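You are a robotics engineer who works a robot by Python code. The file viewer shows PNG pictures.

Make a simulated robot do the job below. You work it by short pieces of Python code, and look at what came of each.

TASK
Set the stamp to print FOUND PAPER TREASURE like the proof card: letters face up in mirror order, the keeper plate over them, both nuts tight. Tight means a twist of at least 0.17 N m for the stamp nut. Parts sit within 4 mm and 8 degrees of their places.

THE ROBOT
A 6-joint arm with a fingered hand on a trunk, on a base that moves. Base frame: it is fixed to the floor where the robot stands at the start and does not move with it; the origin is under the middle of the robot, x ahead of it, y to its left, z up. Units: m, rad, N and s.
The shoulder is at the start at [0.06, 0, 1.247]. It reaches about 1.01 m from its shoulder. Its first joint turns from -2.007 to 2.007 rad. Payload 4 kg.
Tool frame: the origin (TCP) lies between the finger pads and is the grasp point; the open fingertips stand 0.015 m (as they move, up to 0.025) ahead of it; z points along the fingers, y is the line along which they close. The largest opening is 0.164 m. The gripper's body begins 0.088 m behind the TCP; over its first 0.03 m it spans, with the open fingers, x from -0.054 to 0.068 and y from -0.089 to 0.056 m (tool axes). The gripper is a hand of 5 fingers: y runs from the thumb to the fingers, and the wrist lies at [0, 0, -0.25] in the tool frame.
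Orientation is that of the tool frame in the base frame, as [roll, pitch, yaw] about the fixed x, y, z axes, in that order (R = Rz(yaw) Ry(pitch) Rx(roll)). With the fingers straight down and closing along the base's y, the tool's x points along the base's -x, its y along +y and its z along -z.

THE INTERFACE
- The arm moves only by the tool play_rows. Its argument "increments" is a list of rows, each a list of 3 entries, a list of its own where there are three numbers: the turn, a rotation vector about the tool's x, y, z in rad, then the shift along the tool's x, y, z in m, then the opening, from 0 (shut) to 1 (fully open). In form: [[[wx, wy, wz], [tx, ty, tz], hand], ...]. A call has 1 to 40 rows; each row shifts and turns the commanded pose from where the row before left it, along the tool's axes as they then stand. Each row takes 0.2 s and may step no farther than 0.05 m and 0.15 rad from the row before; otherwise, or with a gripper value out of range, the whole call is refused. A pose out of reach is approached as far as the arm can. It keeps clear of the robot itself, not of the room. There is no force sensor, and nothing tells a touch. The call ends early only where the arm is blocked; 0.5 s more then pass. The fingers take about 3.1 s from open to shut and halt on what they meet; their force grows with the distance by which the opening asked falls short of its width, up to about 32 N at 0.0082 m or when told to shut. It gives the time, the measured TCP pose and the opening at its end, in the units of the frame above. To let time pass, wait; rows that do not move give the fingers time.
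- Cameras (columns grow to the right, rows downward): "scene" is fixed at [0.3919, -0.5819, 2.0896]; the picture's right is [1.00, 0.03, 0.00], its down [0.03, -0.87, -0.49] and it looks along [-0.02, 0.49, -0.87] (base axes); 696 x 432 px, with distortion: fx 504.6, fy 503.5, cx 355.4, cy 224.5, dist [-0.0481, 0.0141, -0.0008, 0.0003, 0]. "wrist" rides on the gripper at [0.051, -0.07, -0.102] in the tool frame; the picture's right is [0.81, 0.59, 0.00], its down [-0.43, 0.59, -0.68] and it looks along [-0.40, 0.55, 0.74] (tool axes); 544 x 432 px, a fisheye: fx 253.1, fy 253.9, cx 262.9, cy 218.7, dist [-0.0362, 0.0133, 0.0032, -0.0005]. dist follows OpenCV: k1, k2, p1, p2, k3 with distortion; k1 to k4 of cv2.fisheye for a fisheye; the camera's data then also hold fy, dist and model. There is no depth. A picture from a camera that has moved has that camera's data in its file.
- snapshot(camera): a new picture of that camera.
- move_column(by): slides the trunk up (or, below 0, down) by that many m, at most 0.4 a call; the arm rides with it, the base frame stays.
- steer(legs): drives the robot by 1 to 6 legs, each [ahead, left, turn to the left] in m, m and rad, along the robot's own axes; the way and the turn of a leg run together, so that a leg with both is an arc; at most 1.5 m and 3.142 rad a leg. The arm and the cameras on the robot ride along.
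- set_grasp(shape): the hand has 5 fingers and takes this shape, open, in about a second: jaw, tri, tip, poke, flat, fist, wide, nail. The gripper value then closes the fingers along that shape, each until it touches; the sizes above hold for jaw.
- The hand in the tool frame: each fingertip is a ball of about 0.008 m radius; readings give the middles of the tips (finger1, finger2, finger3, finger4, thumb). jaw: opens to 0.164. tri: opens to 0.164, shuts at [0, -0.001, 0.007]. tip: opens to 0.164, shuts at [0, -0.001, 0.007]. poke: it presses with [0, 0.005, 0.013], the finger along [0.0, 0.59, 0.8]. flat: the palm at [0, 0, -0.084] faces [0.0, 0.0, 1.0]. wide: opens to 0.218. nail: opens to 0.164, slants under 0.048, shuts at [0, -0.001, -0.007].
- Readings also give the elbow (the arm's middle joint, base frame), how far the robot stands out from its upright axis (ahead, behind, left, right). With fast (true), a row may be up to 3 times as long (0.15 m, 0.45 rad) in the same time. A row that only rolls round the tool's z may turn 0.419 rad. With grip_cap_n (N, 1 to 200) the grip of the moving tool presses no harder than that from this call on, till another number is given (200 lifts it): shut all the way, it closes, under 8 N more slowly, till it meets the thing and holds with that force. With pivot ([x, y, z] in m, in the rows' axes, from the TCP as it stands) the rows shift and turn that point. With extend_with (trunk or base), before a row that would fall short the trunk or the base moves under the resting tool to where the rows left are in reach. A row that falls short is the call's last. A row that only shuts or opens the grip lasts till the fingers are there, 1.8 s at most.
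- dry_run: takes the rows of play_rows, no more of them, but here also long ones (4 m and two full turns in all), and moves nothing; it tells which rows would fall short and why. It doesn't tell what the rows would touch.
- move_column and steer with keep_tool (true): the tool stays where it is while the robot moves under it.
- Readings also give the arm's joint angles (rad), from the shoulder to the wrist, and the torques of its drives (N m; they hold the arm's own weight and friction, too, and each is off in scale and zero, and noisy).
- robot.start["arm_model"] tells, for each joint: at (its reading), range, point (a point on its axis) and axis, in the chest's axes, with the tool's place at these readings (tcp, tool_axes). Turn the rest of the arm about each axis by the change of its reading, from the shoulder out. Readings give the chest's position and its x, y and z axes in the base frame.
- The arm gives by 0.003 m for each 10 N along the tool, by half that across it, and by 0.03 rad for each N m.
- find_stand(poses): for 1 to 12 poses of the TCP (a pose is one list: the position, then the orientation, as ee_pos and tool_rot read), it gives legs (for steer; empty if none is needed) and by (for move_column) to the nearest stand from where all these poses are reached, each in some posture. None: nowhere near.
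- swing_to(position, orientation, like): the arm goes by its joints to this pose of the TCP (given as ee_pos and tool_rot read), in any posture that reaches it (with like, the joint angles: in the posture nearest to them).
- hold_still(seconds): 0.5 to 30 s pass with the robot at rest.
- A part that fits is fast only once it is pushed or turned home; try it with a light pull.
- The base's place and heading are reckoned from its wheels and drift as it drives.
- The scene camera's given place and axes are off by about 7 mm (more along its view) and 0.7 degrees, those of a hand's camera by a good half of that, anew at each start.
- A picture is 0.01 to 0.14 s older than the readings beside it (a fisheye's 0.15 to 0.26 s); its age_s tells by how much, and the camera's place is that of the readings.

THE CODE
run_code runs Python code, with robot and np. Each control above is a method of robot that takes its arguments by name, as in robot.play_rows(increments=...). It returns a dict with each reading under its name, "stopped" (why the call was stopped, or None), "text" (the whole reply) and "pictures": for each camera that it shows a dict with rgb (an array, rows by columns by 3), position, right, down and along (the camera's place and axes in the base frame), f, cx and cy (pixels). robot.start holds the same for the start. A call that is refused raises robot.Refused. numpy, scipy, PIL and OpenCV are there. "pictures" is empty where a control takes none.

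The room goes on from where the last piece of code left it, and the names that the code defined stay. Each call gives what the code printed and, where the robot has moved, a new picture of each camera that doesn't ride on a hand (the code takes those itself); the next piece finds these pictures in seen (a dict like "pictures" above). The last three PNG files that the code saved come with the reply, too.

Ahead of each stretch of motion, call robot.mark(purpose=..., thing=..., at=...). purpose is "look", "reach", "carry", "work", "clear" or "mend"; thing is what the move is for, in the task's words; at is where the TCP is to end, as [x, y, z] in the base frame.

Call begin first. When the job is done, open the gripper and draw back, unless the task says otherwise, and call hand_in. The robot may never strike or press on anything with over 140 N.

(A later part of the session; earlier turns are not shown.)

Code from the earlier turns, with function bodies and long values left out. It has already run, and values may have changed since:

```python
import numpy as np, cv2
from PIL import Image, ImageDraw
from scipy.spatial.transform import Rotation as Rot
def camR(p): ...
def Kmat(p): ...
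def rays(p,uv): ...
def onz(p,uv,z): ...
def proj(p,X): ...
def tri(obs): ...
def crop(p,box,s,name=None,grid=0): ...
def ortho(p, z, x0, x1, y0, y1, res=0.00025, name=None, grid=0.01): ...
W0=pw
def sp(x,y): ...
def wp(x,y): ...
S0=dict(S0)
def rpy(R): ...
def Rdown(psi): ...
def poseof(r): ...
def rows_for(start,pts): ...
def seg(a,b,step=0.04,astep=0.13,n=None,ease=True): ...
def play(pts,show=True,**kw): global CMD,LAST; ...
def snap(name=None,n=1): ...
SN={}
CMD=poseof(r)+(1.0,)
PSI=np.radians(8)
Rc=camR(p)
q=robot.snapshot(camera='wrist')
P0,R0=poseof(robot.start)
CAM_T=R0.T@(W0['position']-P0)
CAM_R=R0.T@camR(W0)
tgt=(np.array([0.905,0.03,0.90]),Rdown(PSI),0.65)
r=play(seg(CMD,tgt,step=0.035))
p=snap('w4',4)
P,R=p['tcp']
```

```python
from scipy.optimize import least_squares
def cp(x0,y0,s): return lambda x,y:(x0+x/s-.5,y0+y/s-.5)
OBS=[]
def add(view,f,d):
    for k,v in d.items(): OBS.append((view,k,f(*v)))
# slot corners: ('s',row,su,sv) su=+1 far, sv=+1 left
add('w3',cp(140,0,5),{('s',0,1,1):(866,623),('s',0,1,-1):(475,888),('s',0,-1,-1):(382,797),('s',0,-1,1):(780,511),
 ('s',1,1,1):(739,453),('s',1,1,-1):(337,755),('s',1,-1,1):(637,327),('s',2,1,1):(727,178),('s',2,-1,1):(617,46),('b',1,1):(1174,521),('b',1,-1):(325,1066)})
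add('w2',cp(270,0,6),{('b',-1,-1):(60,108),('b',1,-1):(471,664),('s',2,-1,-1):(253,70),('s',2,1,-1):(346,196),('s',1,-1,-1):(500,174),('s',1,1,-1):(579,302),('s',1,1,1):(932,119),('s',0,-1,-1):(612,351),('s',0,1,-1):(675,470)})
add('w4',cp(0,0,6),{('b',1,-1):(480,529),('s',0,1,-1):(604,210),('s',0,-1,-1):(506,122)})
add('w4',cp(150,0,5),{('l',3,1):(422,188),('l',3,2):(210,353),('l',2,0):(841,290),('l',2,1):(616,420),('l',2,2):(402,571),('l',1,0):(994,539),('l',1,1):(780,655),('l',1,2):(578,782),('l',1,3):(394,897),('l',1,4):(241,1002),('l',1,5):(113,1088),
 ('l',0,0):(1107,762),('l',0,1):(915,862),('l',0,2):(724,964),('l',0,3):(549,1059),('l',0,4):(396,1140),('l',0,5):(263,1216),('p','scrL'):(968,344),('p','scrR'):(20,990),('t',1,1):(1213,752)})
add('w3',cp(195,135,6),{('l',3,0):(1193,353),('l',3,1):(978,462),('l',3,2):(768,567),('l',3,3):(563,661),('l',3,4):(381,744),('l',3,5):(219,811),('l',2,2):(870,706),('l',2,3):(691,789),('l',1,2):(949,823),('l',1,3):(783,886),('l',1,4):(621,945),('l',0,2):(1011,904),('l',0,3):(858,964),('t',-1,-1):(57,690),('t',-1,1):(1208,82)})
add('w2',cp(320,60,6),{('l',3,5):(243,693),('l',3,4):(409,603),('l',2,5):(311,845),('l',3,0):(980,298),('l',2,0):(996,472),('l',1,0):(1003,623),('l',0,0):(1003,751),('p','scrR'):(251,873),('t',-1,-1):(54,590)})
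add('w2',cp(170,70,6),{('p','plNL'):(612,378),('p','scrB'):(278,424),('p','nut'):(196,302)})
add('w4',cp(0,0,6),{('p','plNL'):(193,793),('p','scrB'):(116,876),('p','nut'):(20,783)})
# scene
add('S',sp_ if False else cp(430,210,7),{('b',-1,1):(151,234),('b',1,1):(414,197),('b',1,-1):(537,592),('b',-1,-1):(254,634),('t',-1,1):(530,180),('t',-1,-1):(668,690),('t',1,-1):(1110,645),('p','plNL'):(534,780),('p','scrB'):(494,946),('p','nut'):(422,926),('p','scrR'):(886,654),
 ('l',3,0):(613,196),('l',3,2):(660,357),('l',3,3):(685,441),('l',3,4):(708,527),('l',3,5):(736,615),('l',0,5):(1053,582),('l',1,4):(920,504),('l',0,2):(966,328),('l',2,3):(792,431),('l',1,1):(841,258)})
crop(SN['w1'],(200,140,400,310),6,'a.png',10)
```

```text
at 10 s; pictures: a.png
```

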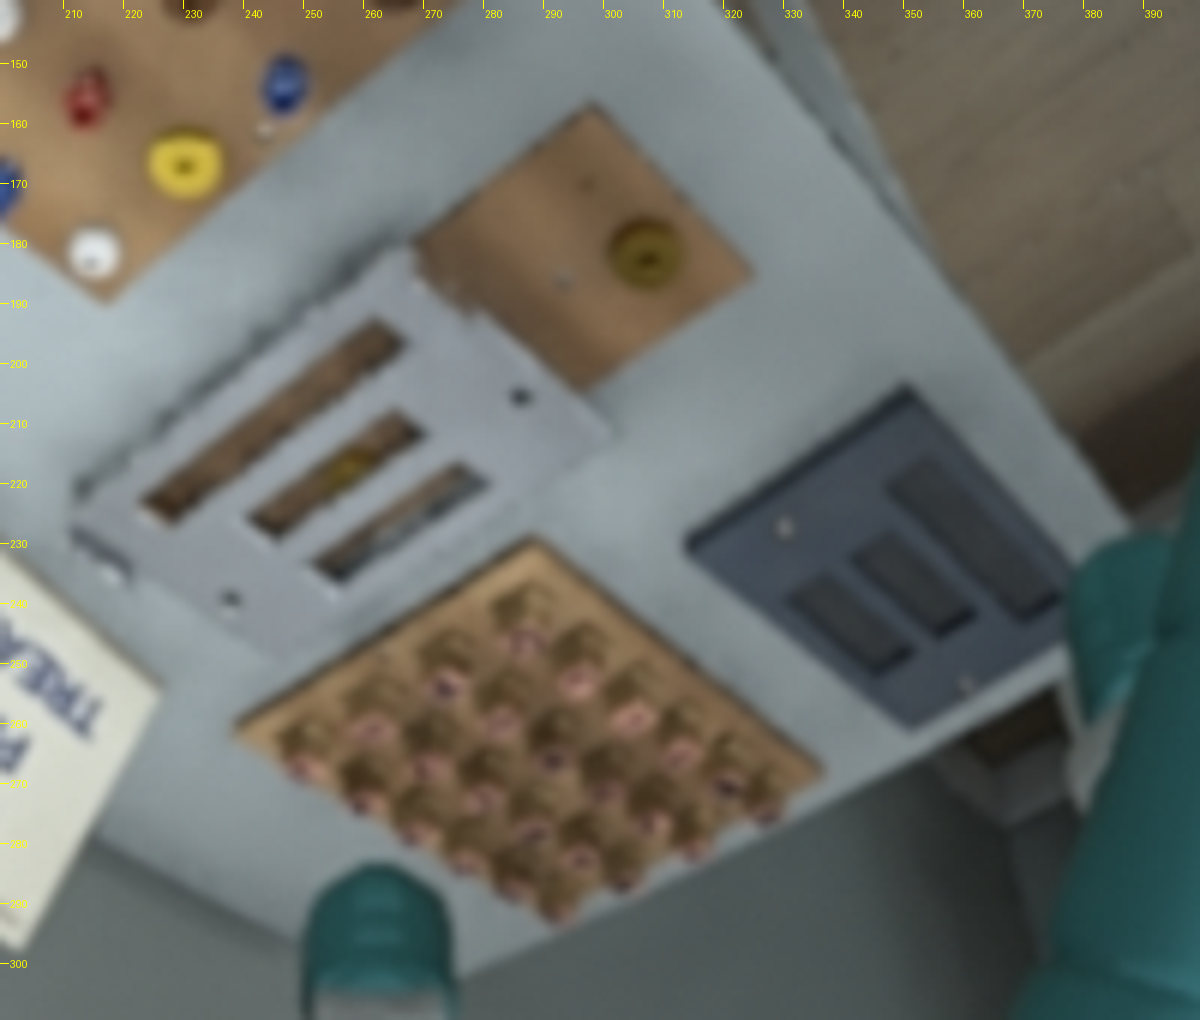

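```python
add('w1',cp(200,140,6),{('b',1,-1):(684,550),('b',1,1):(912,734),('b',-1,-1):(908,403),('t',-1,-1):(537,541),('t',1,-1):(233,737),('t',-1,1):(828,773),('p','nut'):(649,259),('p','scrB'):(563,280),('p','plNL'):(614,432),('l',3,5):(523,645),('l',3,4):(578,682),('l',3,3):(634,718),('l',3,1):(729,789),('l',2,5):(448,686),('l',3,0):(767,813)})
SN['S']=S0
def rot2(a): return np.array([[np.cos(a),-np.sin(a)],[np.sin(a),np.cos(a)]])
M0=dict(sx=0.705,sy=-0.003,sa=0.174,sz=0.80,sp=0.037,sw=0.0245,L5=0.083,L8=0.131,bf=0.057,bn=0.057,bv=0.094,
        tx=0.892,ty=0.012,ta=0.125,lz=0.825,pu=0.044,pv=0.0375,tz=0.795,tu=0.09,tv=0.115)
PT0={'scrL':[0.877,0.11,0.797],'scrR':[0.90,-0.095,0.797],'plNL':[0.767,-0.16,0.81],'scrB':[0.745,-0.21,0.795],'nut':[0.716,-0.21,0.80]}
def st(M,u,v,z=None): 
    xy=np.array([M['sx'],M['sy']])+rot2(M['sa'])@np.array([u,v]); return np.array([xy[0],xy[1],M['sz'] if z is None else z])
def tr(M,u,v,z): 
    xy=np.array([M['tx'],M['ty']])+rot2(M['ta'])@np.array([u,v]); return np.array([xy[0],xy[1],z])
def letter_pos(M,i,j): return tr(M,(1.5-i)*M['pu'],(2.5-j)*M['pv'],M['lz'])
def point(M,PT,k):
    if k[0]=='s': return st(M,(1-k[1])*M['sp']+k[2]*M['sw']/2,k[3]*(M['L8'] if k[1]==2 else M['L5'])/2)
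    if k[0]=='b': return st(M,M['bf'] if k[1]>0 else -M['bn'],k[2]*M['bv'])
    if k[0]=='l': return letter_pos(M,k[1],k[2])
    if k[0]=='t': return tr(M,k[1]*M['tu'],k[2]*M['tv'],M['tz'])
    return np.array(PT[k[1]])
CAM_T=np.array([0.051,-0.07,-0.102])
CAM_R=np.mean([SN[k]['tcp'][1].T@camR(SN[k]) for k in ['w1','w2','w3','w4']],axis=0); u,s,vt=np.linalg.svd(CAM_R); CAM_R=u@vt
print(CAM_R)
def withpose(p,pos,R):
    q=dict(p); q['position']=np.array(pos); q['right'],q['down'],q['along']=R.T; return q
def corrected(p,he,d=np.zeros(6)):
    Rc=camR(p); Rt=Rc@CAM_R.T
    return withpose(p,p['position']+Rt@he[:3]+d[:3],Rot.from_rotvec(d[3:]).as_matrix()@Rt@Rot.from_rotvec(he[3:]).as_matrix()@CAM_R)
views=['w1','w2','w3','w4','S']; mk=list(M0); pk=list(PT0)
def unpack(x):
    M=dict(zip(mk,x[:len(mk)])); i=len(mk); PT={k:x[i+3*j:i+3*j+3] for j,k in enumerate(pk)}; i+=3*len(pk)
    he=x[i:i+6]; i+=6; D={v:x[i+6*j:i+6*j+6] for j,v in enumerate(views)}
    C={v:(corrected(SN[v],he,D[v]) if v!='S' else corrected(SN[v],np.zeros(6),D[v])) for v in views}
    return M,PT,he,D,C
def res(x):
    M,PT,he,D,C=unpack(x); r=[]
    for v in views:
        o=[a for a in OBS if a[0]==v]
        r.append((proj(C[v],[point(M,PT,a[1]) for a in o])-np.array([a[2] for a in o])).ravel()/0.4)
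    r.append(he/np.array([.003]*3+[.005]*3))
    for v in views: r.append(D[v]/(np.array([.0007]*3+[.0015]*3) if v!='S' else np.array([.02]*3+[.015]*3)))
    return np.concatenate(r)
x0=np.r_[list(M0.values()),np.ravel(list(PT0.values())),np.zeros(6+6*len(views))]
sol=least_squares(res,x0,x_scale=1e-3,loss='soft_l1'); M,PT,HE,D,C=unpack(sol.x)
cov=np.linalg.inv(sol.jac.T@sol.jac); sd=np.sqrt(np.diag(cov))
for i,k in enumerate(mk): print(k,round(M[k],4),round(sd[i],4))
print(PT); print('HE',HE.round(4),sd[len(mk)+15:len(mk)+21].round(4)); 
for v in views: print(v,D[v].round(4))
for v in views:
    o=[a for a in OBS if a[0]==v]; e=proj(C[v],[point(M,PT,a[1]) for a in o])-np.array([a[2] for a in o]); print(v,np.sqrt((e**2).mean()).round(2),[(a[1],b.round(1)) for a,b in zip(o,e) if np.abs(b).max()>0.9])
```

```text
[[ 8.08636288e-01 -4.32689450e-01 -3.98606564e-01]
 [ 5.88308890e-01  5.94802656e-01  5.47816073e-01]
 [ 5.80073753e-05 -6.77487742e-01  7.35534062e-01]]
sx 0.7006 0.0017
sy 0.0021 0.0018
sa 0.1801 0.0037
sz 0.8155 0.0031
sp 0.0332 0.0002
sw 0.0231 0.0002
L5 0.0775 0.0004
L8 0.1237 0.0007
bf 0.056 0.0003
bn 0.0556 0.0005
bv 0.0882 0.0004
tx 0.8906 0.0015
ty 0.0103 0.0016
ta 0.1326 0.0035
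lz 0.8326 0.0031
pu 0.042 0.0002
pv 0.0361 0.0002
tz 0.8108 0.0032
tu 0.088 0.0005
tv 0.1119 0.0005
{'scrL': array([0.9123487 , 0.14386311, 0.67235033]), 'scrR': array([ 0.90397498, -0.09444737,  0.81141888]), 'plNL': array([ 0.75803553, -0.15334353,  0.82459491]), 'scrB': array([ 0.74362292, -0.21157825,  0.808725  ]), 'nut': array([ 0.71451474, -0.20757796,  0.8165123 ])}
HE [ 0.0028  0.0005  0.0001 -0.0022 -0.0048  0.0008] [0.0018 0.0017 0.003  0.0022 0.002  0.0032]
w1 [-0.0001 -0.      0.0004  0.0011 -0.0002 -0.0005]
w2 [ 0.      0.0009 -0.0006  0.0008  0.0001 -0.0002]
w3 [ 0.0001 -0.0021  0.0001 -0.0006  0.      0.0009]
w4 [-0.      0.0002  0.0001 -0.0004  0.0006 -0.0001]
S [ 0.0001 -0.0084  0.0031  0.0023  0.0082  0.0044]
w1 0.48 [(('b', -1, -1), array([ 1.2, -0.7]))]
w2 0.28 []
w3 0.32 [(('s', 0, -1, 1), array([-0. , -0.9]))]
w4 0.36 [(('l', 2, 0), array([ 0.9, -0.4])), (('l', 2, 1), array([-0. ,  1.1]))]
S 0.24 []
at 10 s; pictures: none, as the robot has not moved
```

```python
def toolcam(p,he=None):
    he=HE if he is None else he
    return withpose(p,CAM_T+he[:3],Rot.from_rotvec(he[3:]).as_matrix()@CAM_R)
def planeview(p,o,a,b,ra,rb,res=0.0002,grid=0.01):
    A=np.arange(ra[0],ra[1],res); B=np.arange(rb[0],rb[1],res); BB,AA=np.meshgrid(B,A,indexing='ij')
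    X=np.array(o)+AA.reshape(-1,1)*np.array(a)+BB.reshape(-1,1)*np.array(b)
    uv=proj(p,X).astype(np.float32)
    im=Image.fromarray(cv2.remap(p['rgb'],uv[:,0].reshape(AA.shape),uv[:,1].reshape(AA.shape),cv2.INTER_CUBIC)); d=ImageDraw.Draw(im)
    for x in np.arange(np.ceil(ra[0]/grid)*grid,ra[1],grid): u=(x-ra[0])/res; d.line([(u,0),(u,8)],fill=(255,255,0)); d.text((u-8,10),'%d'%round(x*1e3),fill=(255,255,0))
    for x in np.arange(np.ceil(rb[0]/grid)*grid,rb[1],grid): v=(x-rb[0])/res; d.line([(0,v),(8,v)],fill=(255,255,0)); d.text((10,v-5),'%d'%round(x*1e3),fill=(255,255,0))
    return im
def sphere_outline(p,c,r):
    d=np.array(c)-p['position']; L=np.linalg.norm(d); d/=L; a=np.cross(d,[0.3,0.5,0.1]); a/=np.linalg.norm(a); b=np.cross(d,a); t=np.linspace(0,2*np.pi,60)
    s=r/L; return proj(p,p['position']+np.sqrt(1-s*s)*d+s*(np.outer(np.cos(t),a)+np.outer(np.sin(t),b)))
def draw(im,box,s,uv,col=(255,0,0)):
    d=ImageDraw.Draw(im); d.line([((u-box[0]+.5)*s,(v-box[1]+.5)*s) for u,v in uv],fill=col)
p=SN['w4']; box=(60,0,510,340); im=crop(p,box,3,None,20)
for he,col in ((np.zeros(6),(255,0,0)),(HE,(255,255,0))):
    tc=toolcam(p,he)
    for t in p['tips']: draw(im,box,3,sphere_outline(tc,t,0.008),col)
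im.save('a.png')
planeview(toolcam(p),[0.008,0,0],[0,1,0],[0,0,1],(-0.11,-0.02),(-0.10,0.03),0.00015).save('b.png')
```

```text
at 10 s; pictures: a.png, b.png
```

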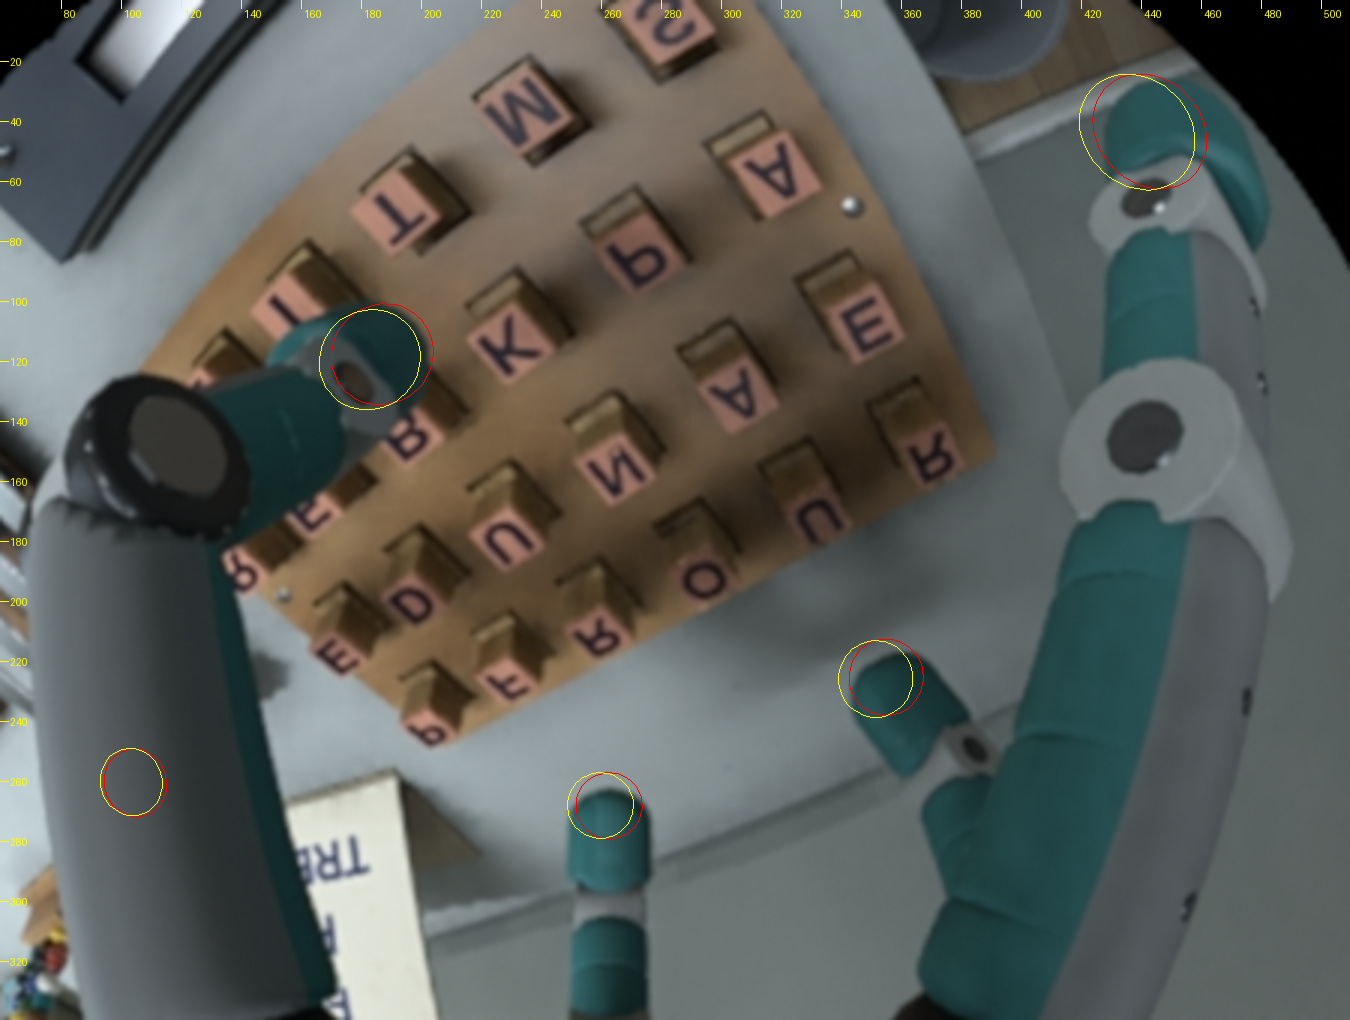

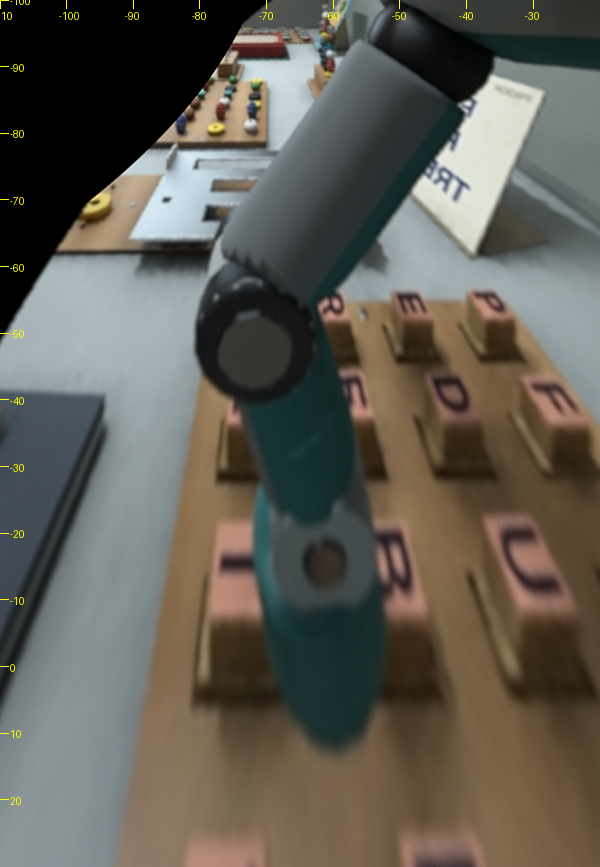

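```python
c4=C['w4']; c3=C['w3']; c2=C['w2']
def uax(a): return np.array([np.cos(a),np.sin(a),0])
def vax(a): return np.array([-np.sin(a),np.cos(a),0])
Z=np.array([0,0,1.])
def zview(p,o,a,ra,rz,res=0.0001,grid=0.005): return planeview(p,o,a,-Z,ra,rz,res,grid)
def stack(ims,name,horiz=False):
    if horiz:
        W=sum(i.width for i in ims); H=max(i.height for i in ims); o=Image.new('RGB',(W,H)); x=0
        for i in ims: o.paste(i,(x,0)); x+=i.width
    else:
        W=max(i.width for i in ims); H=sum(i.height for i in ims); o=Image.new('RGB',(W,H)); y=0
        for i in ims: o.paste(i,(0,y)); y+=i.height
    o.save(name); return o
def bright(im,g=0.7): return Image.fromarray((255*(np.array(im)/255.)**g).astype(np.uint8))
ims=[zview(c4,st(M,M['bf'],0),-vax(M['sa']),(0,0.11),(-0.005,0.025)),   # far side of the body
     zview(c4,st(M,M['sp']-M['sw']/2,0),-vax(M['sa']),(-0.04,0.07),(-0.005,0.015)), # near wall of far slot
     zview(c3,st(M,M['sp']+M['sw']/2,0),-vax(M['sa']),(-0.05,0.06),(-0.005,0.015)), # far wall of far slot
     zview(c3,tr(M,-1.5*M['pu']-0.0075,0,M['lz']),-vax(M['ta']),(-0.04,0.07),(-0.005,0.04))]
stack([bright(i) for i in ims],'a.png')
ims=[planeview(c4,tr(M,0,0,z),-vax(M['ta']),-uax(M['ta']),(-0.105,0.0),(0.0,0.085),0.00015,0.005) for z in (M['tz'],M['lz'])]
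stack([bright(i) for i in ims],'b.png',True)
```

```text
at 10 s; pictures: a.png, b.png
```

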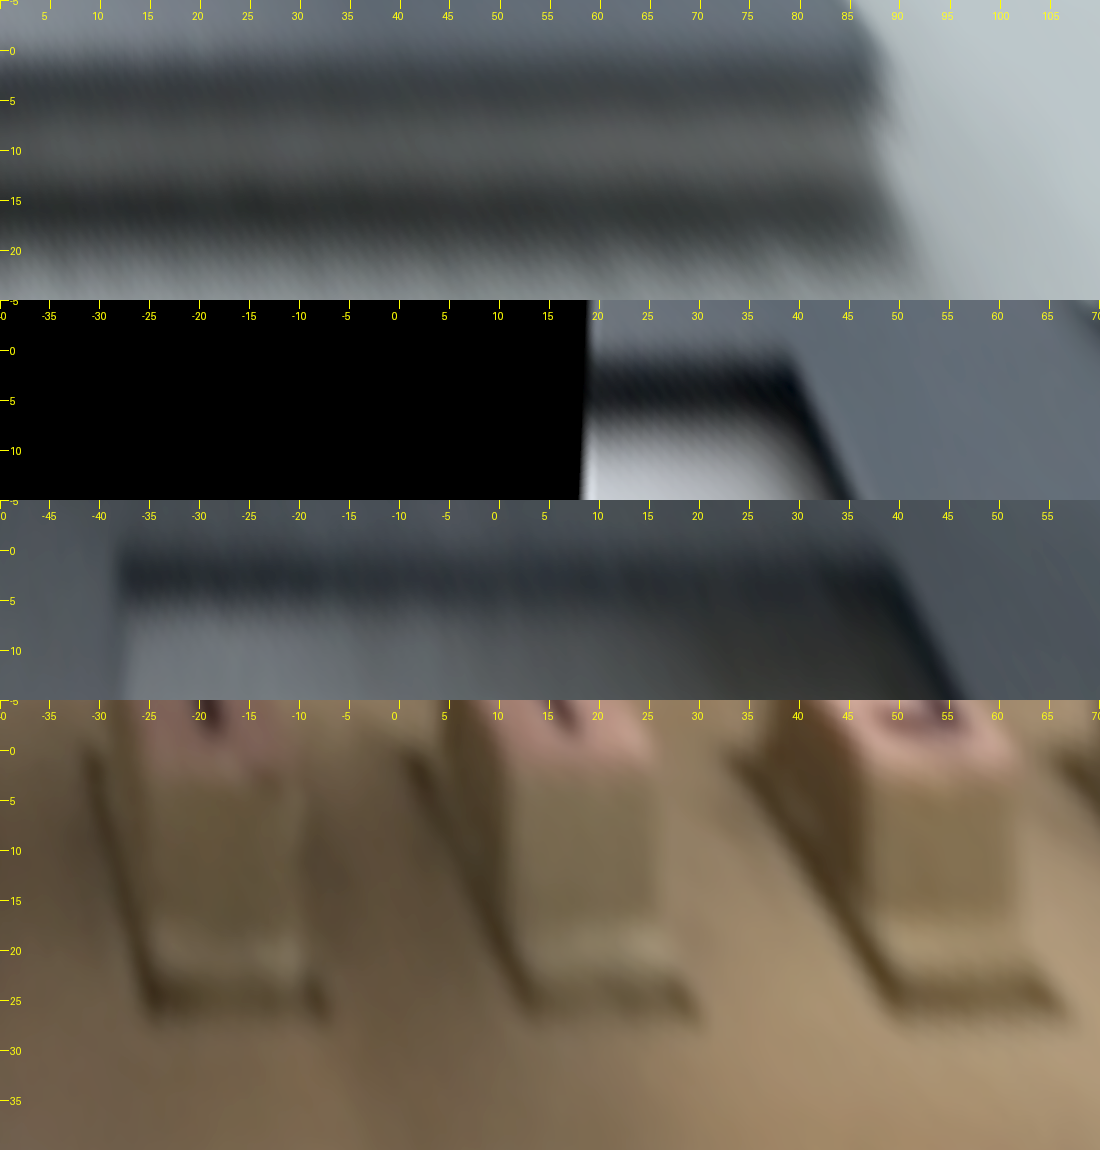

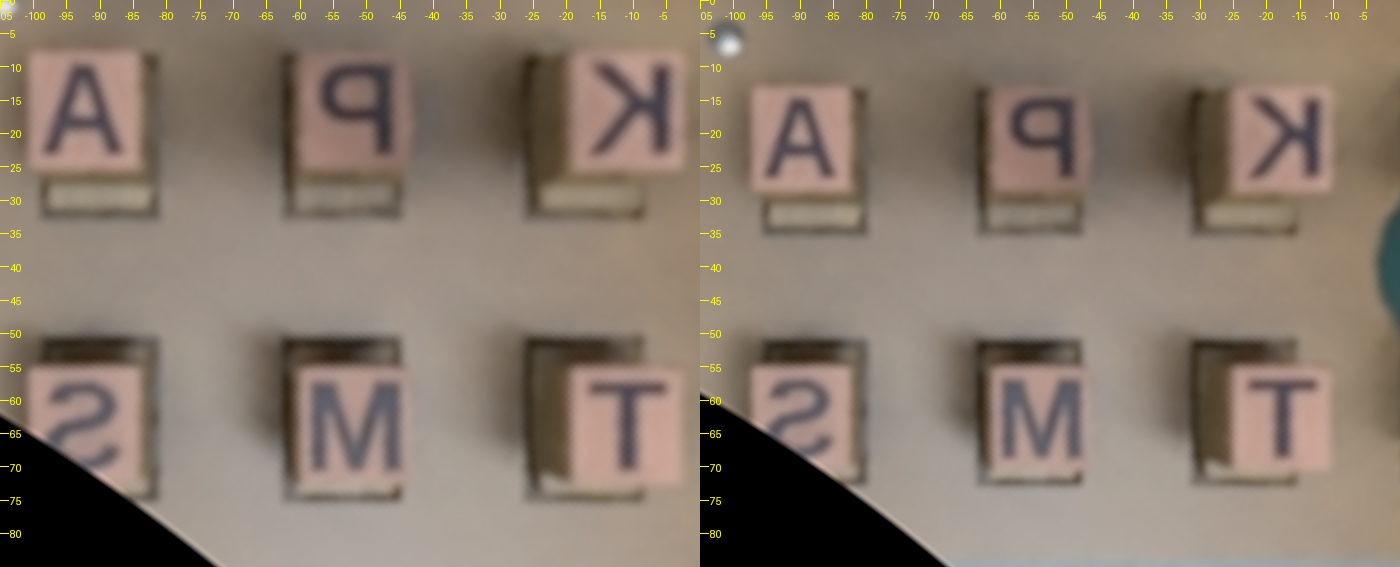

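```python
for v in ['w1','w2','w3','w4']:
    p=SN[v]; Rt=camR(p)@CAM_R.T; tc=p['position']-Rt@CAM_T
    Rb=camR(C[v])@(Rot.from_rotvec(HE[3:]).as_matrix()@CAM_R).T; tb=C[v]['position']-Rb@(CAM_T+HE[:3])
    print(v,'reading',((p['tcp'][0]-p['cmd'][0])*1e3).round(1),'cam',((tc-p['cmd'][0])*1e3).round(1),'BA',((tb-p['cmd'][0])*1e3).round(1),'rot',Rot.from_matrix(Rt@p['cmd'][1].T).as_rotvec().round(4),Rot.from_matrix(Rb@p['cmd'][1].T).as_rotvec().round(4))
d=robot.dry_run(increments=[[[0,0,0],[0,0,0.0],0.65]]); print(d)
q=robot.snapshot(camera='wrist')['pictures']['wrist']; print(q['position'],SN['w4']['position'])
print(np.abs(q['rgb'].astype(float)-SN['w4']['rgb']).mean())
try:
    import mujoco; print('mj')
except Exception as e: print(e)
import os; print(os.cpu_count())
```

```text
w1 reading [0. 0. 0.] cam [ 1.   1.2 -1.2] BA [ 1.   1.3 -0.7] rot [ 0.0004  0.0008 -0.0011] [ 0.0015  0.0007 -0.0016]
w2 reading [-0.6  0.5  1. ] cam [-1.   1.2  1.3] BA [-0.9  2.2  0.6] rot [0.0035 0.0018 0.0004] [0.0044 0.0019 0.0002]
w3 reading [ 2.4  4.  -0.3] cam [ 1.5  6.3 -0.8] BA [ 1.6  4.2 -0.7] rot [0.0017 0.0026 0.0003] [0.0011 0.0026 0.0012]
w4 reading [ 0.3 -2.3 -0.6] cam [-1.1 -0.6 -0.9] BA [-1.2 -0.5 -0.8] rot [ 0.003   0.003  -0.0009] [ 0.0026  0.0036 -0.001 ]
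{'stopped': None, 'text': 'every row is in reach\nfingertips at the last pose, as now bent (base frame): [[0.854, 0.137, 0.912], [0.949, 0.073, 0.894], [0.96, 0.002, 0.894], [0.885, -0.085, 0.912], [0.845, 0.022, 0.894]]', 'every row is in reach': '', 'fingertips at the last pose, as now bent (base frame)': [[0.854, 0.137, 0.912], [0.949, 0.073, 0.894], [0.96, 0.002, 0.894], [0.885, -0.085, 0.912], [0.845, 0.022, 0.894]], 'pictures': {}}
[0.8278 0.0699 1.0015] [0.8278 0.0699 1.0015]
0.6390122889433552
mj
2
at 10 s; pictures: scene
```

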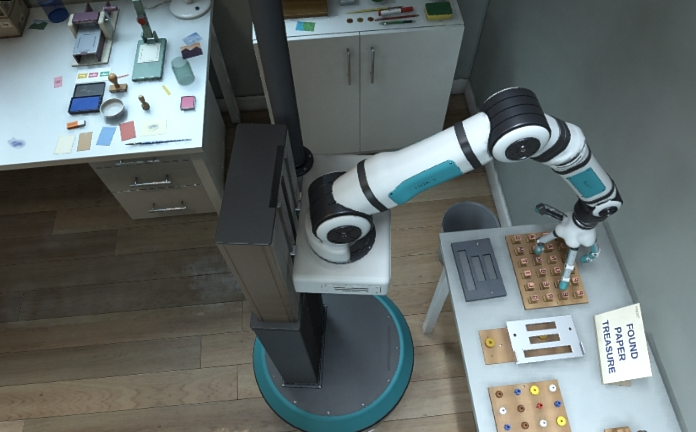

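```python
import time
src3='''
def path(way,vmax=0.04,wmax=0.12,n=None,r=0.012):
    """smooth rows through waypoints [(p,R,g)...] from CMD; corners rounded, bell-shaped speed"""
    W=[CMD]+[(np.array(a,float),b,c) for a,b,c in way]
    P=[];Q=[];G=[];S=[0.]
    R0=W[0][1]
    for a,b in zip(W[:-1],W[1:]):
        wa=Rot.from_matrix(R0.T@a[1]).as_rotvec(); wb=Rot.from_matrix(R0.T@b[1]).as_rotvec()
        L=max(np.linalg.norm(b[0]-a[0]),np.linalg.norm(wb-wa)*vmax/wmax,abs(b[2]-a[2])*vmax/0.07,1e-4)
        m=max(int(round(L/0.0005)),1)
        for s in np.arange(m)/m: P.append(np.r_[a[0]+(b[0]-a[0])*s,wa+(wb-wa)*s,a[2]+(b[2]-a[2])*s])
    P.append(np.r_[b[0],wb,b[2]]); P=np.array(P); L=len(P)*0.0005
    k=min(int(r/0.0005),len(P)//3)
    if k>1:
        E=np.r_[2*P[0]-P[k:0:-1],P,2*P[-1]-P[-2:-k-2:-1]]; ker=np.hanning(2*k+1); ker/=ker.sum()
        P=np.array([np.convolve(E[:,i],ker,'valid') for i in range(7)]).T
    def prof(n):
        i=np.arange(n)+0.5; v=np.minimum(np.minimum((i/2.0)**1.2,((n-i)/3.0)**1.5),1.0); return np.cumsum(v)/v.sum()
    if n is None:
        n=2
        while np.diff(np.r_[0,prof(n)]).max()*L>vmax or n<min(5,2+L/0.006): n+=1
    out=[]
    for s in prof(n):
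        x=np.array([np.interp(s*(len(P)-1),np.arange(len(P)),P[:,i]) for i in range(7)])
        out.append((x[:3],R0@Rot.from_rotvec(x[3:6]).as_matrix(),x[6]))
    return out
'''
open('h3.py','w').write(src3); exec(src3)
PHI=np.radians(12); OP=0.164
Lp=letter_pos(M,0,4); Rg=Rdown(M['ta']+PHI)
tgt=Lp+Rg@np.array([0.0,0.0015,0])+np.array([0,0,0.025])
robot.mark(purpose='reach',thing='letter F',at=list(tgt))
pts=path([(tgt,Rg,0.029/OP)]); print(len(pts))
r=play(pts); print(r['text'])
p=snap('f0',3); crop(p,(0,0,544,432),2.5,'a.png',50); crop(p,(190,130,350,280),7,'b.png',10)
```

```text
10
t 12.7 pos [ 0.9626 -0.0336  0.8569] err mm [ 1.   1.  -0.7] rot err [ 0.0015 -0.0012 -0.0018] open 0.0305
t: 12.7
ee_pos: [0.9626, -0.0336, 0.8569]
tool_rot: [3.14, -0.001, 1.911]
opening: 0.0305
shape: tip
fingertips: [[0.1119, -0.0354, -0.0094], [0.0118, 0.0154, 0.0053], [-0.0114, 0.0158, 0.0055], [-0.1126, -0.0371, -0.0108], [0.0001, -0.0187, 0.0052]]
joint angles: [-0.072, 1.07, 0.0, 1.333, 0.002, 0.735, -0.274]
joint torques: [0.8, -24.04, -0.22, -7.94, 0.02, 0.02, -0.08]
elbow: [0.6597, -0.0569, 1.3843]
joints allow a turn about the tool's z of: [3.142, -2.618]
trunk travel left (down, up): [-0.775, 0.215]
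robot x, y, heading: [0.2684, -0.0776, -0.0]
stands out: [0.756, 0.343, 0.308, 0.308]
chest position: [0.2738, -0.0779, 1.2469]
chest axes: [[1.0, -0.0021, -0.0023], [0.0021, 1.0, -0.001], [0.0023, 0.001, 1.0]]
at 13 s; pictures: scene, a.png, b.png
```

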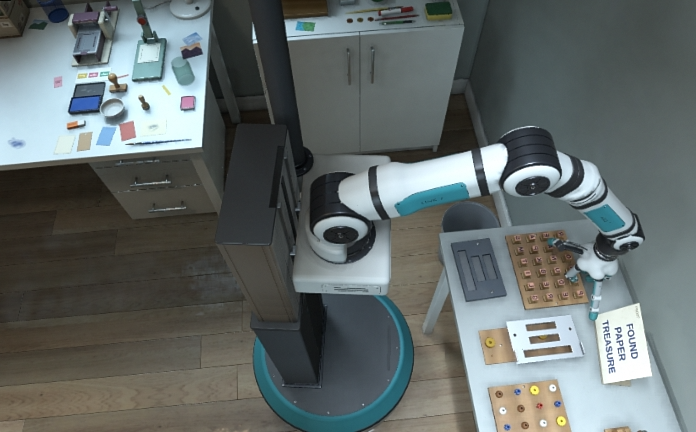

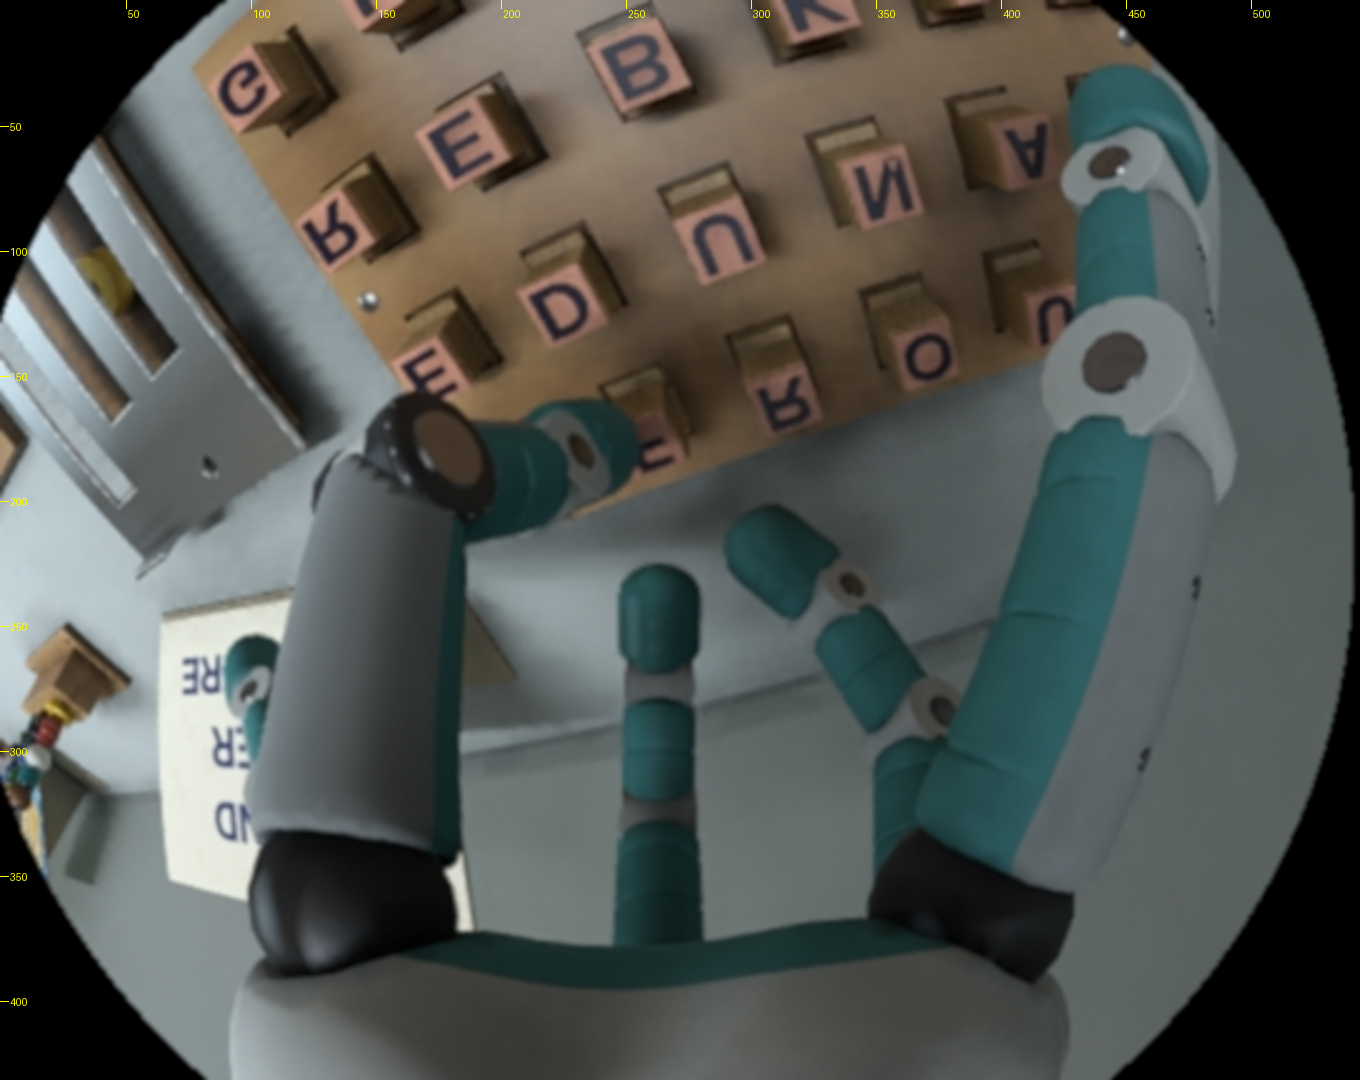

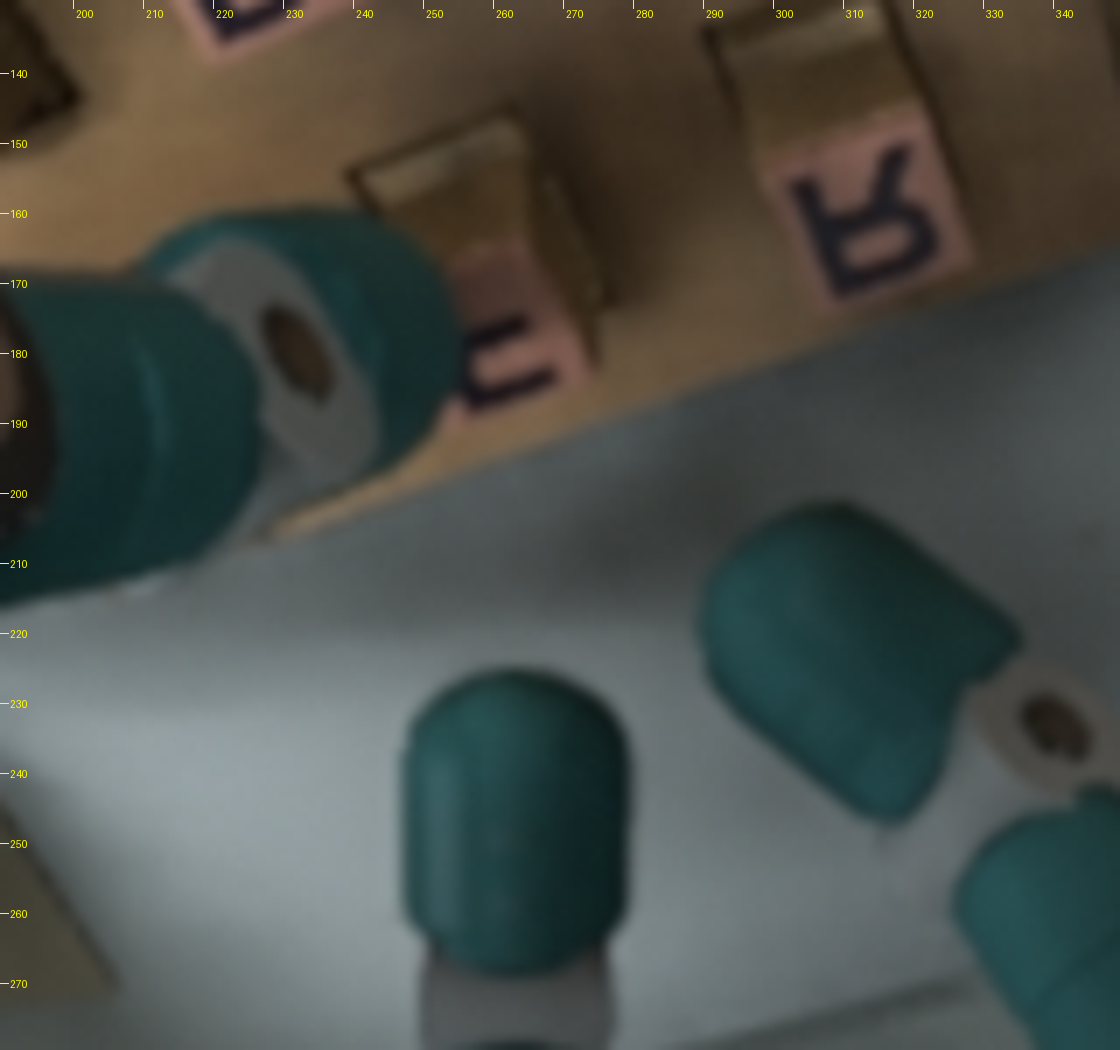

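```python
d=robot.dry_run(increments=[[[0,0,0],[0,0,0.0],CMD[2]]]); T=np.array(d['fingertips at the last pose, as now bent (base frame)'])
print(((T-CMD[0])@CMD[1]).round(4))
p=SN['f0']; box=(190,130,350,280); im=crop(p,box,6,None,10)
for he,col in ((np.zeros(6),(255,0,0)),(HE,(255,255,0))):
    tc=toolcam(p,he)
    for t in p['tips']: draw(im,box,6,sphere_outline(tc,t,0.008),col)
im.save('a.png')
c=corrected(p,HE)
im=planeview(c,tr(M,0,0,M['lz']),-vax(M['ta']),-uax(M['ta']),(-0.07,0.11),(-0.085,0.075),0.00015,0.01); im=bright(im); d=ImageDraw.Draw(im)
for i in range(4):
    for j in range(6):
        a=(-(2.5-j)*M['pv']+0.07)/0.00015; b=(-(1.5-i)*M['pu']+0.085)/0.00015; d.rectangle([a-50,b-53,a+50,b+53],outline=(0,255,0))
im.save('b.png')
import subprocess; print(subprocess.run('fc-list | grep -i -E "bold" | head -20',shell=True,capture_output=True,text=True).stdout)
```

```text
[[ 0.1118 -0.0351 -0.0104]
 [ 0.0127  0.0166  0.0046]
 [-0.0107  0.0168  0.0046]
 [-0.1121 -0.0352 -0.0104]
 [ 0.0008 -0.0184  0.0046]]
at 13 s; pictures: scene, a.png, b.png
```

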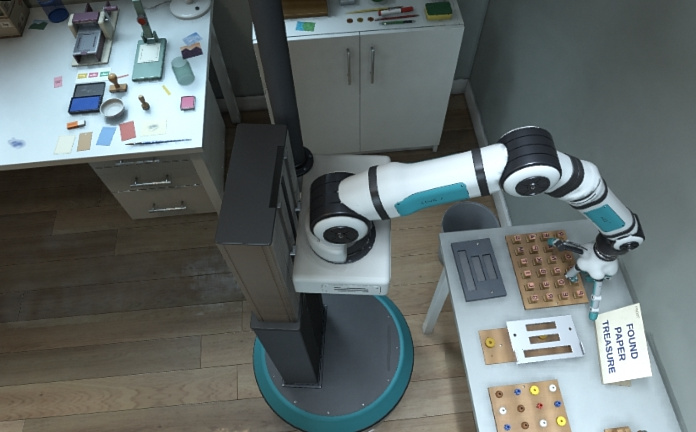

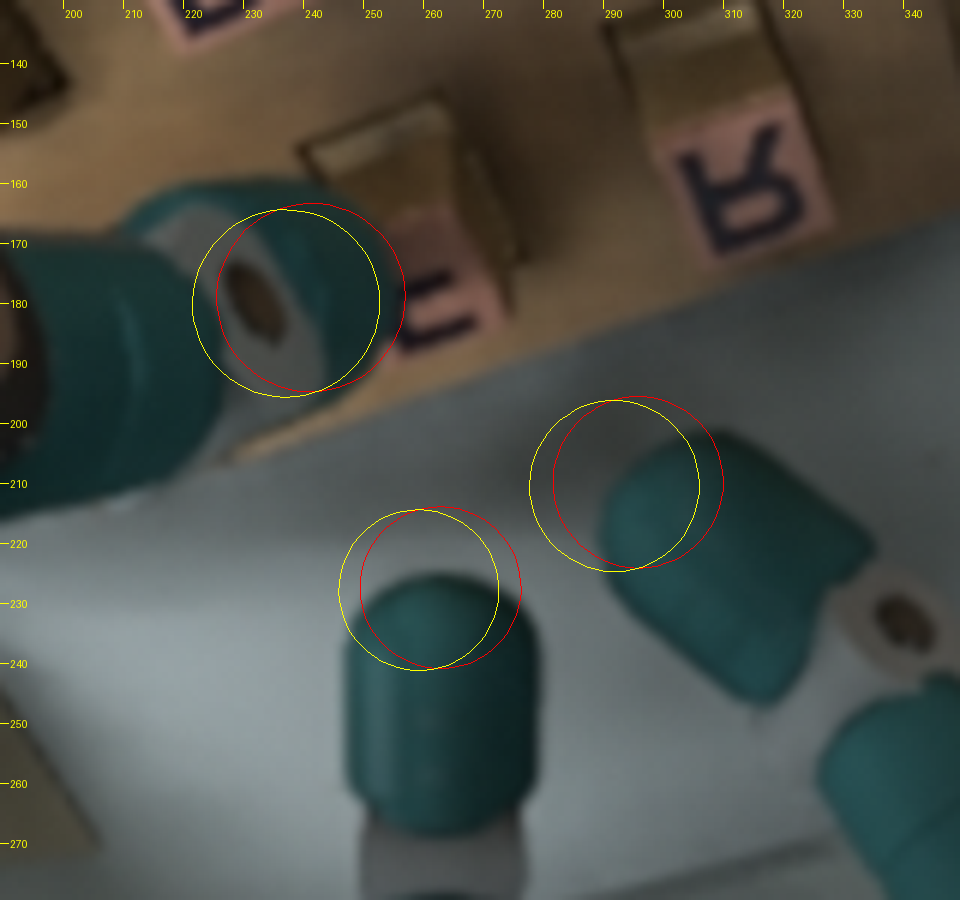

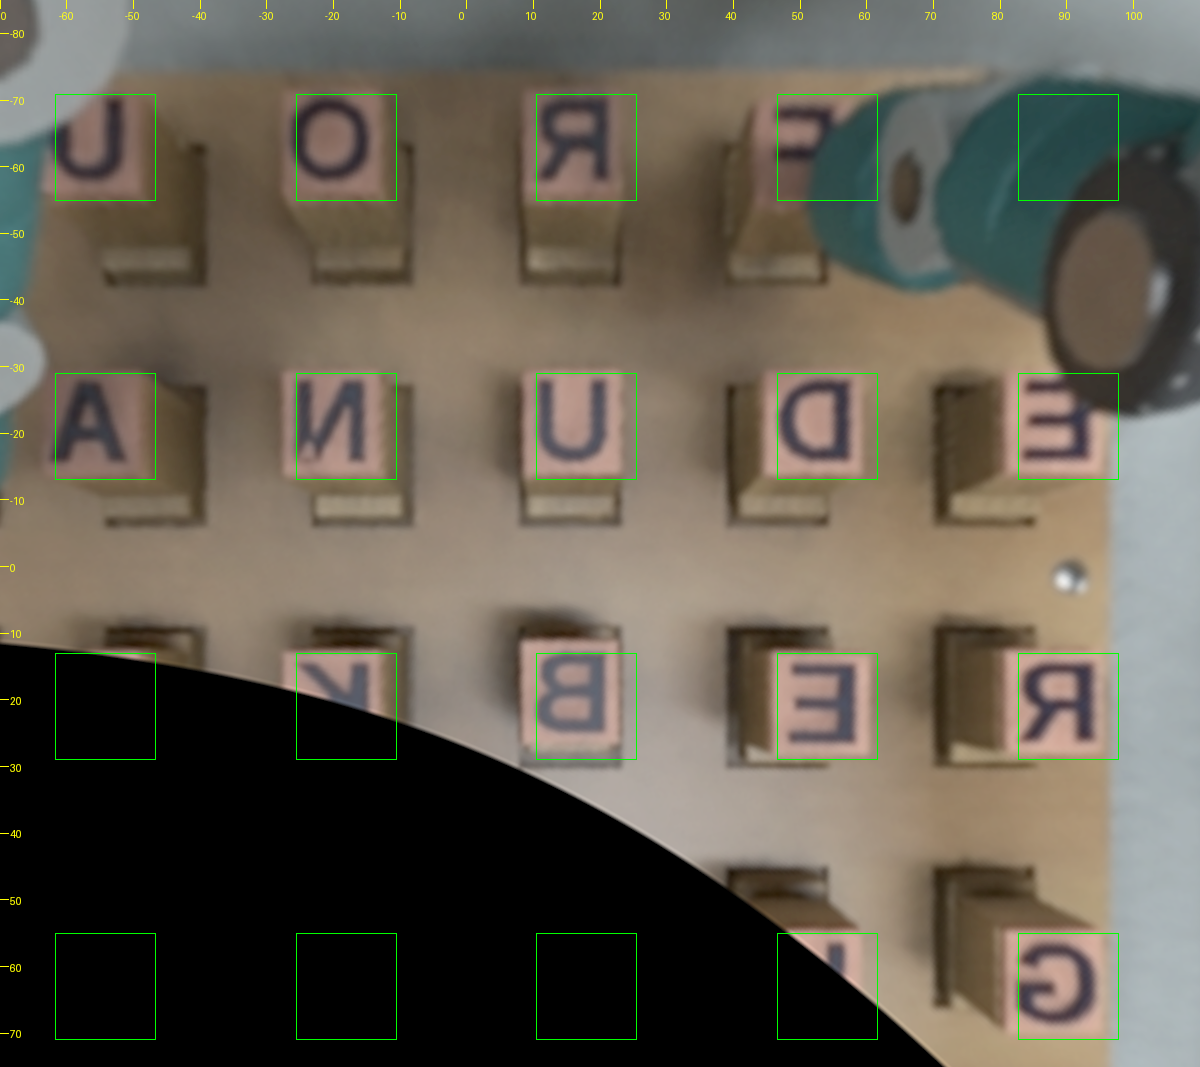

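```python
def fingerviews(p,he=np.zeros(6),rr=(0.0,0.075),zz=(-0.07,0.025),res=0.00015):
    tc=toolcam(p,he); out=[]
    e=np.array([0,-1.,0]); out.append(planeview(tc,[0.008,0,0],e,[0,0,1],rr,zz,res,0.005))
    e=np.array([np.sin(np.radians(36)),np.cos(np.radians(36)),0]); n=np.array([e[1],-e[0],0]); out.append(planeview(tc,0.008*n,e,[0,0,1],rr,zz,res,0.005))
    return [bright(i) for i in out]
q=snap('f0b',2)
print(np.abs(q['rgb'].astype(float)-SN['f0']['rgb']).max())
a=stack(fingerviews(SN['f0']),'a.png',True)
b=stack(fingerviews(SN['w4'],rr=(0.025,0.1)),'b.png',True)
```

```text
14.0
at 13 s; pictures: a.png, b.png
```

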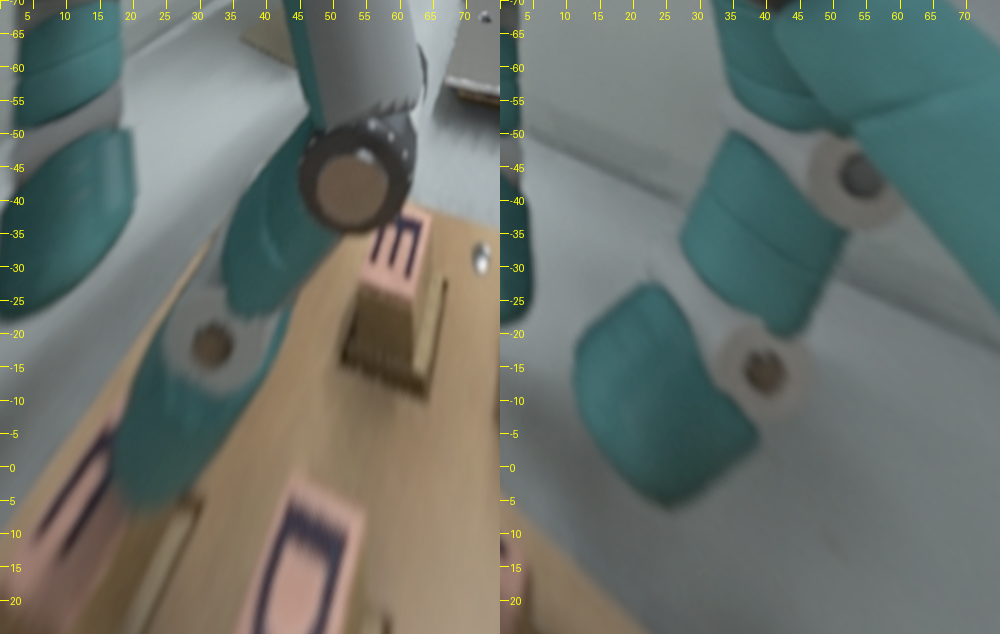

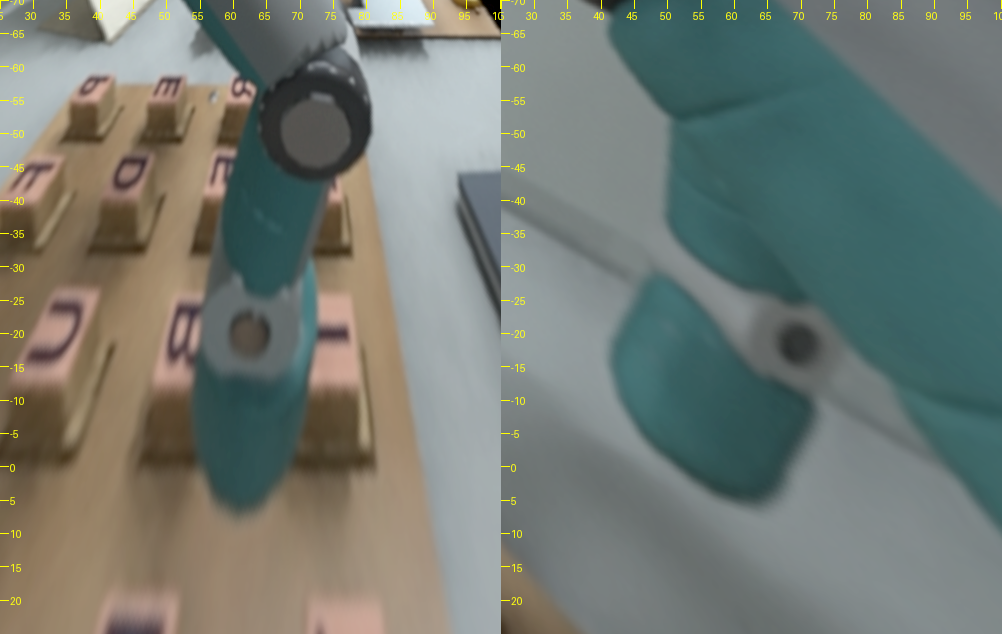

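```python
ims=[]
for k,b1,b2 in (('w1',(90,50,170,170),(350,200,430,320)),('w2',(85,80,200,180),(340,205,420,305)),('w3',(85,80,205,180),(340,205,420,305))):
    ims.append(stack([bright(crop(SN[k],b1,4,None,10)),bright(crop(SN[k],b2,4,None,10)),bright(crop(SN[k],(235,250,290,350),4,None,10))],'t.png',True))
stack(ims,'a.png')
ims=[]
for k,b1,b2,b3 in (('w4',(80,90,210,190),(335,205,415,305),(235,250,290,350)),('f0',(140,140,260,220),(280,190,400,310),(235,215,290,335))):
    ims.append(stack([bright(crop(SN[k],b1,4.5,None,10)),bright(crop(SN[k],b2,4.5,None,10)),bright(crop(SN[k],b3,4.5,None,10))],'t.png',True))
stack(ims,'b.png')
```

```text
at 13 s; pictures: a.png, t.png, b.png
```

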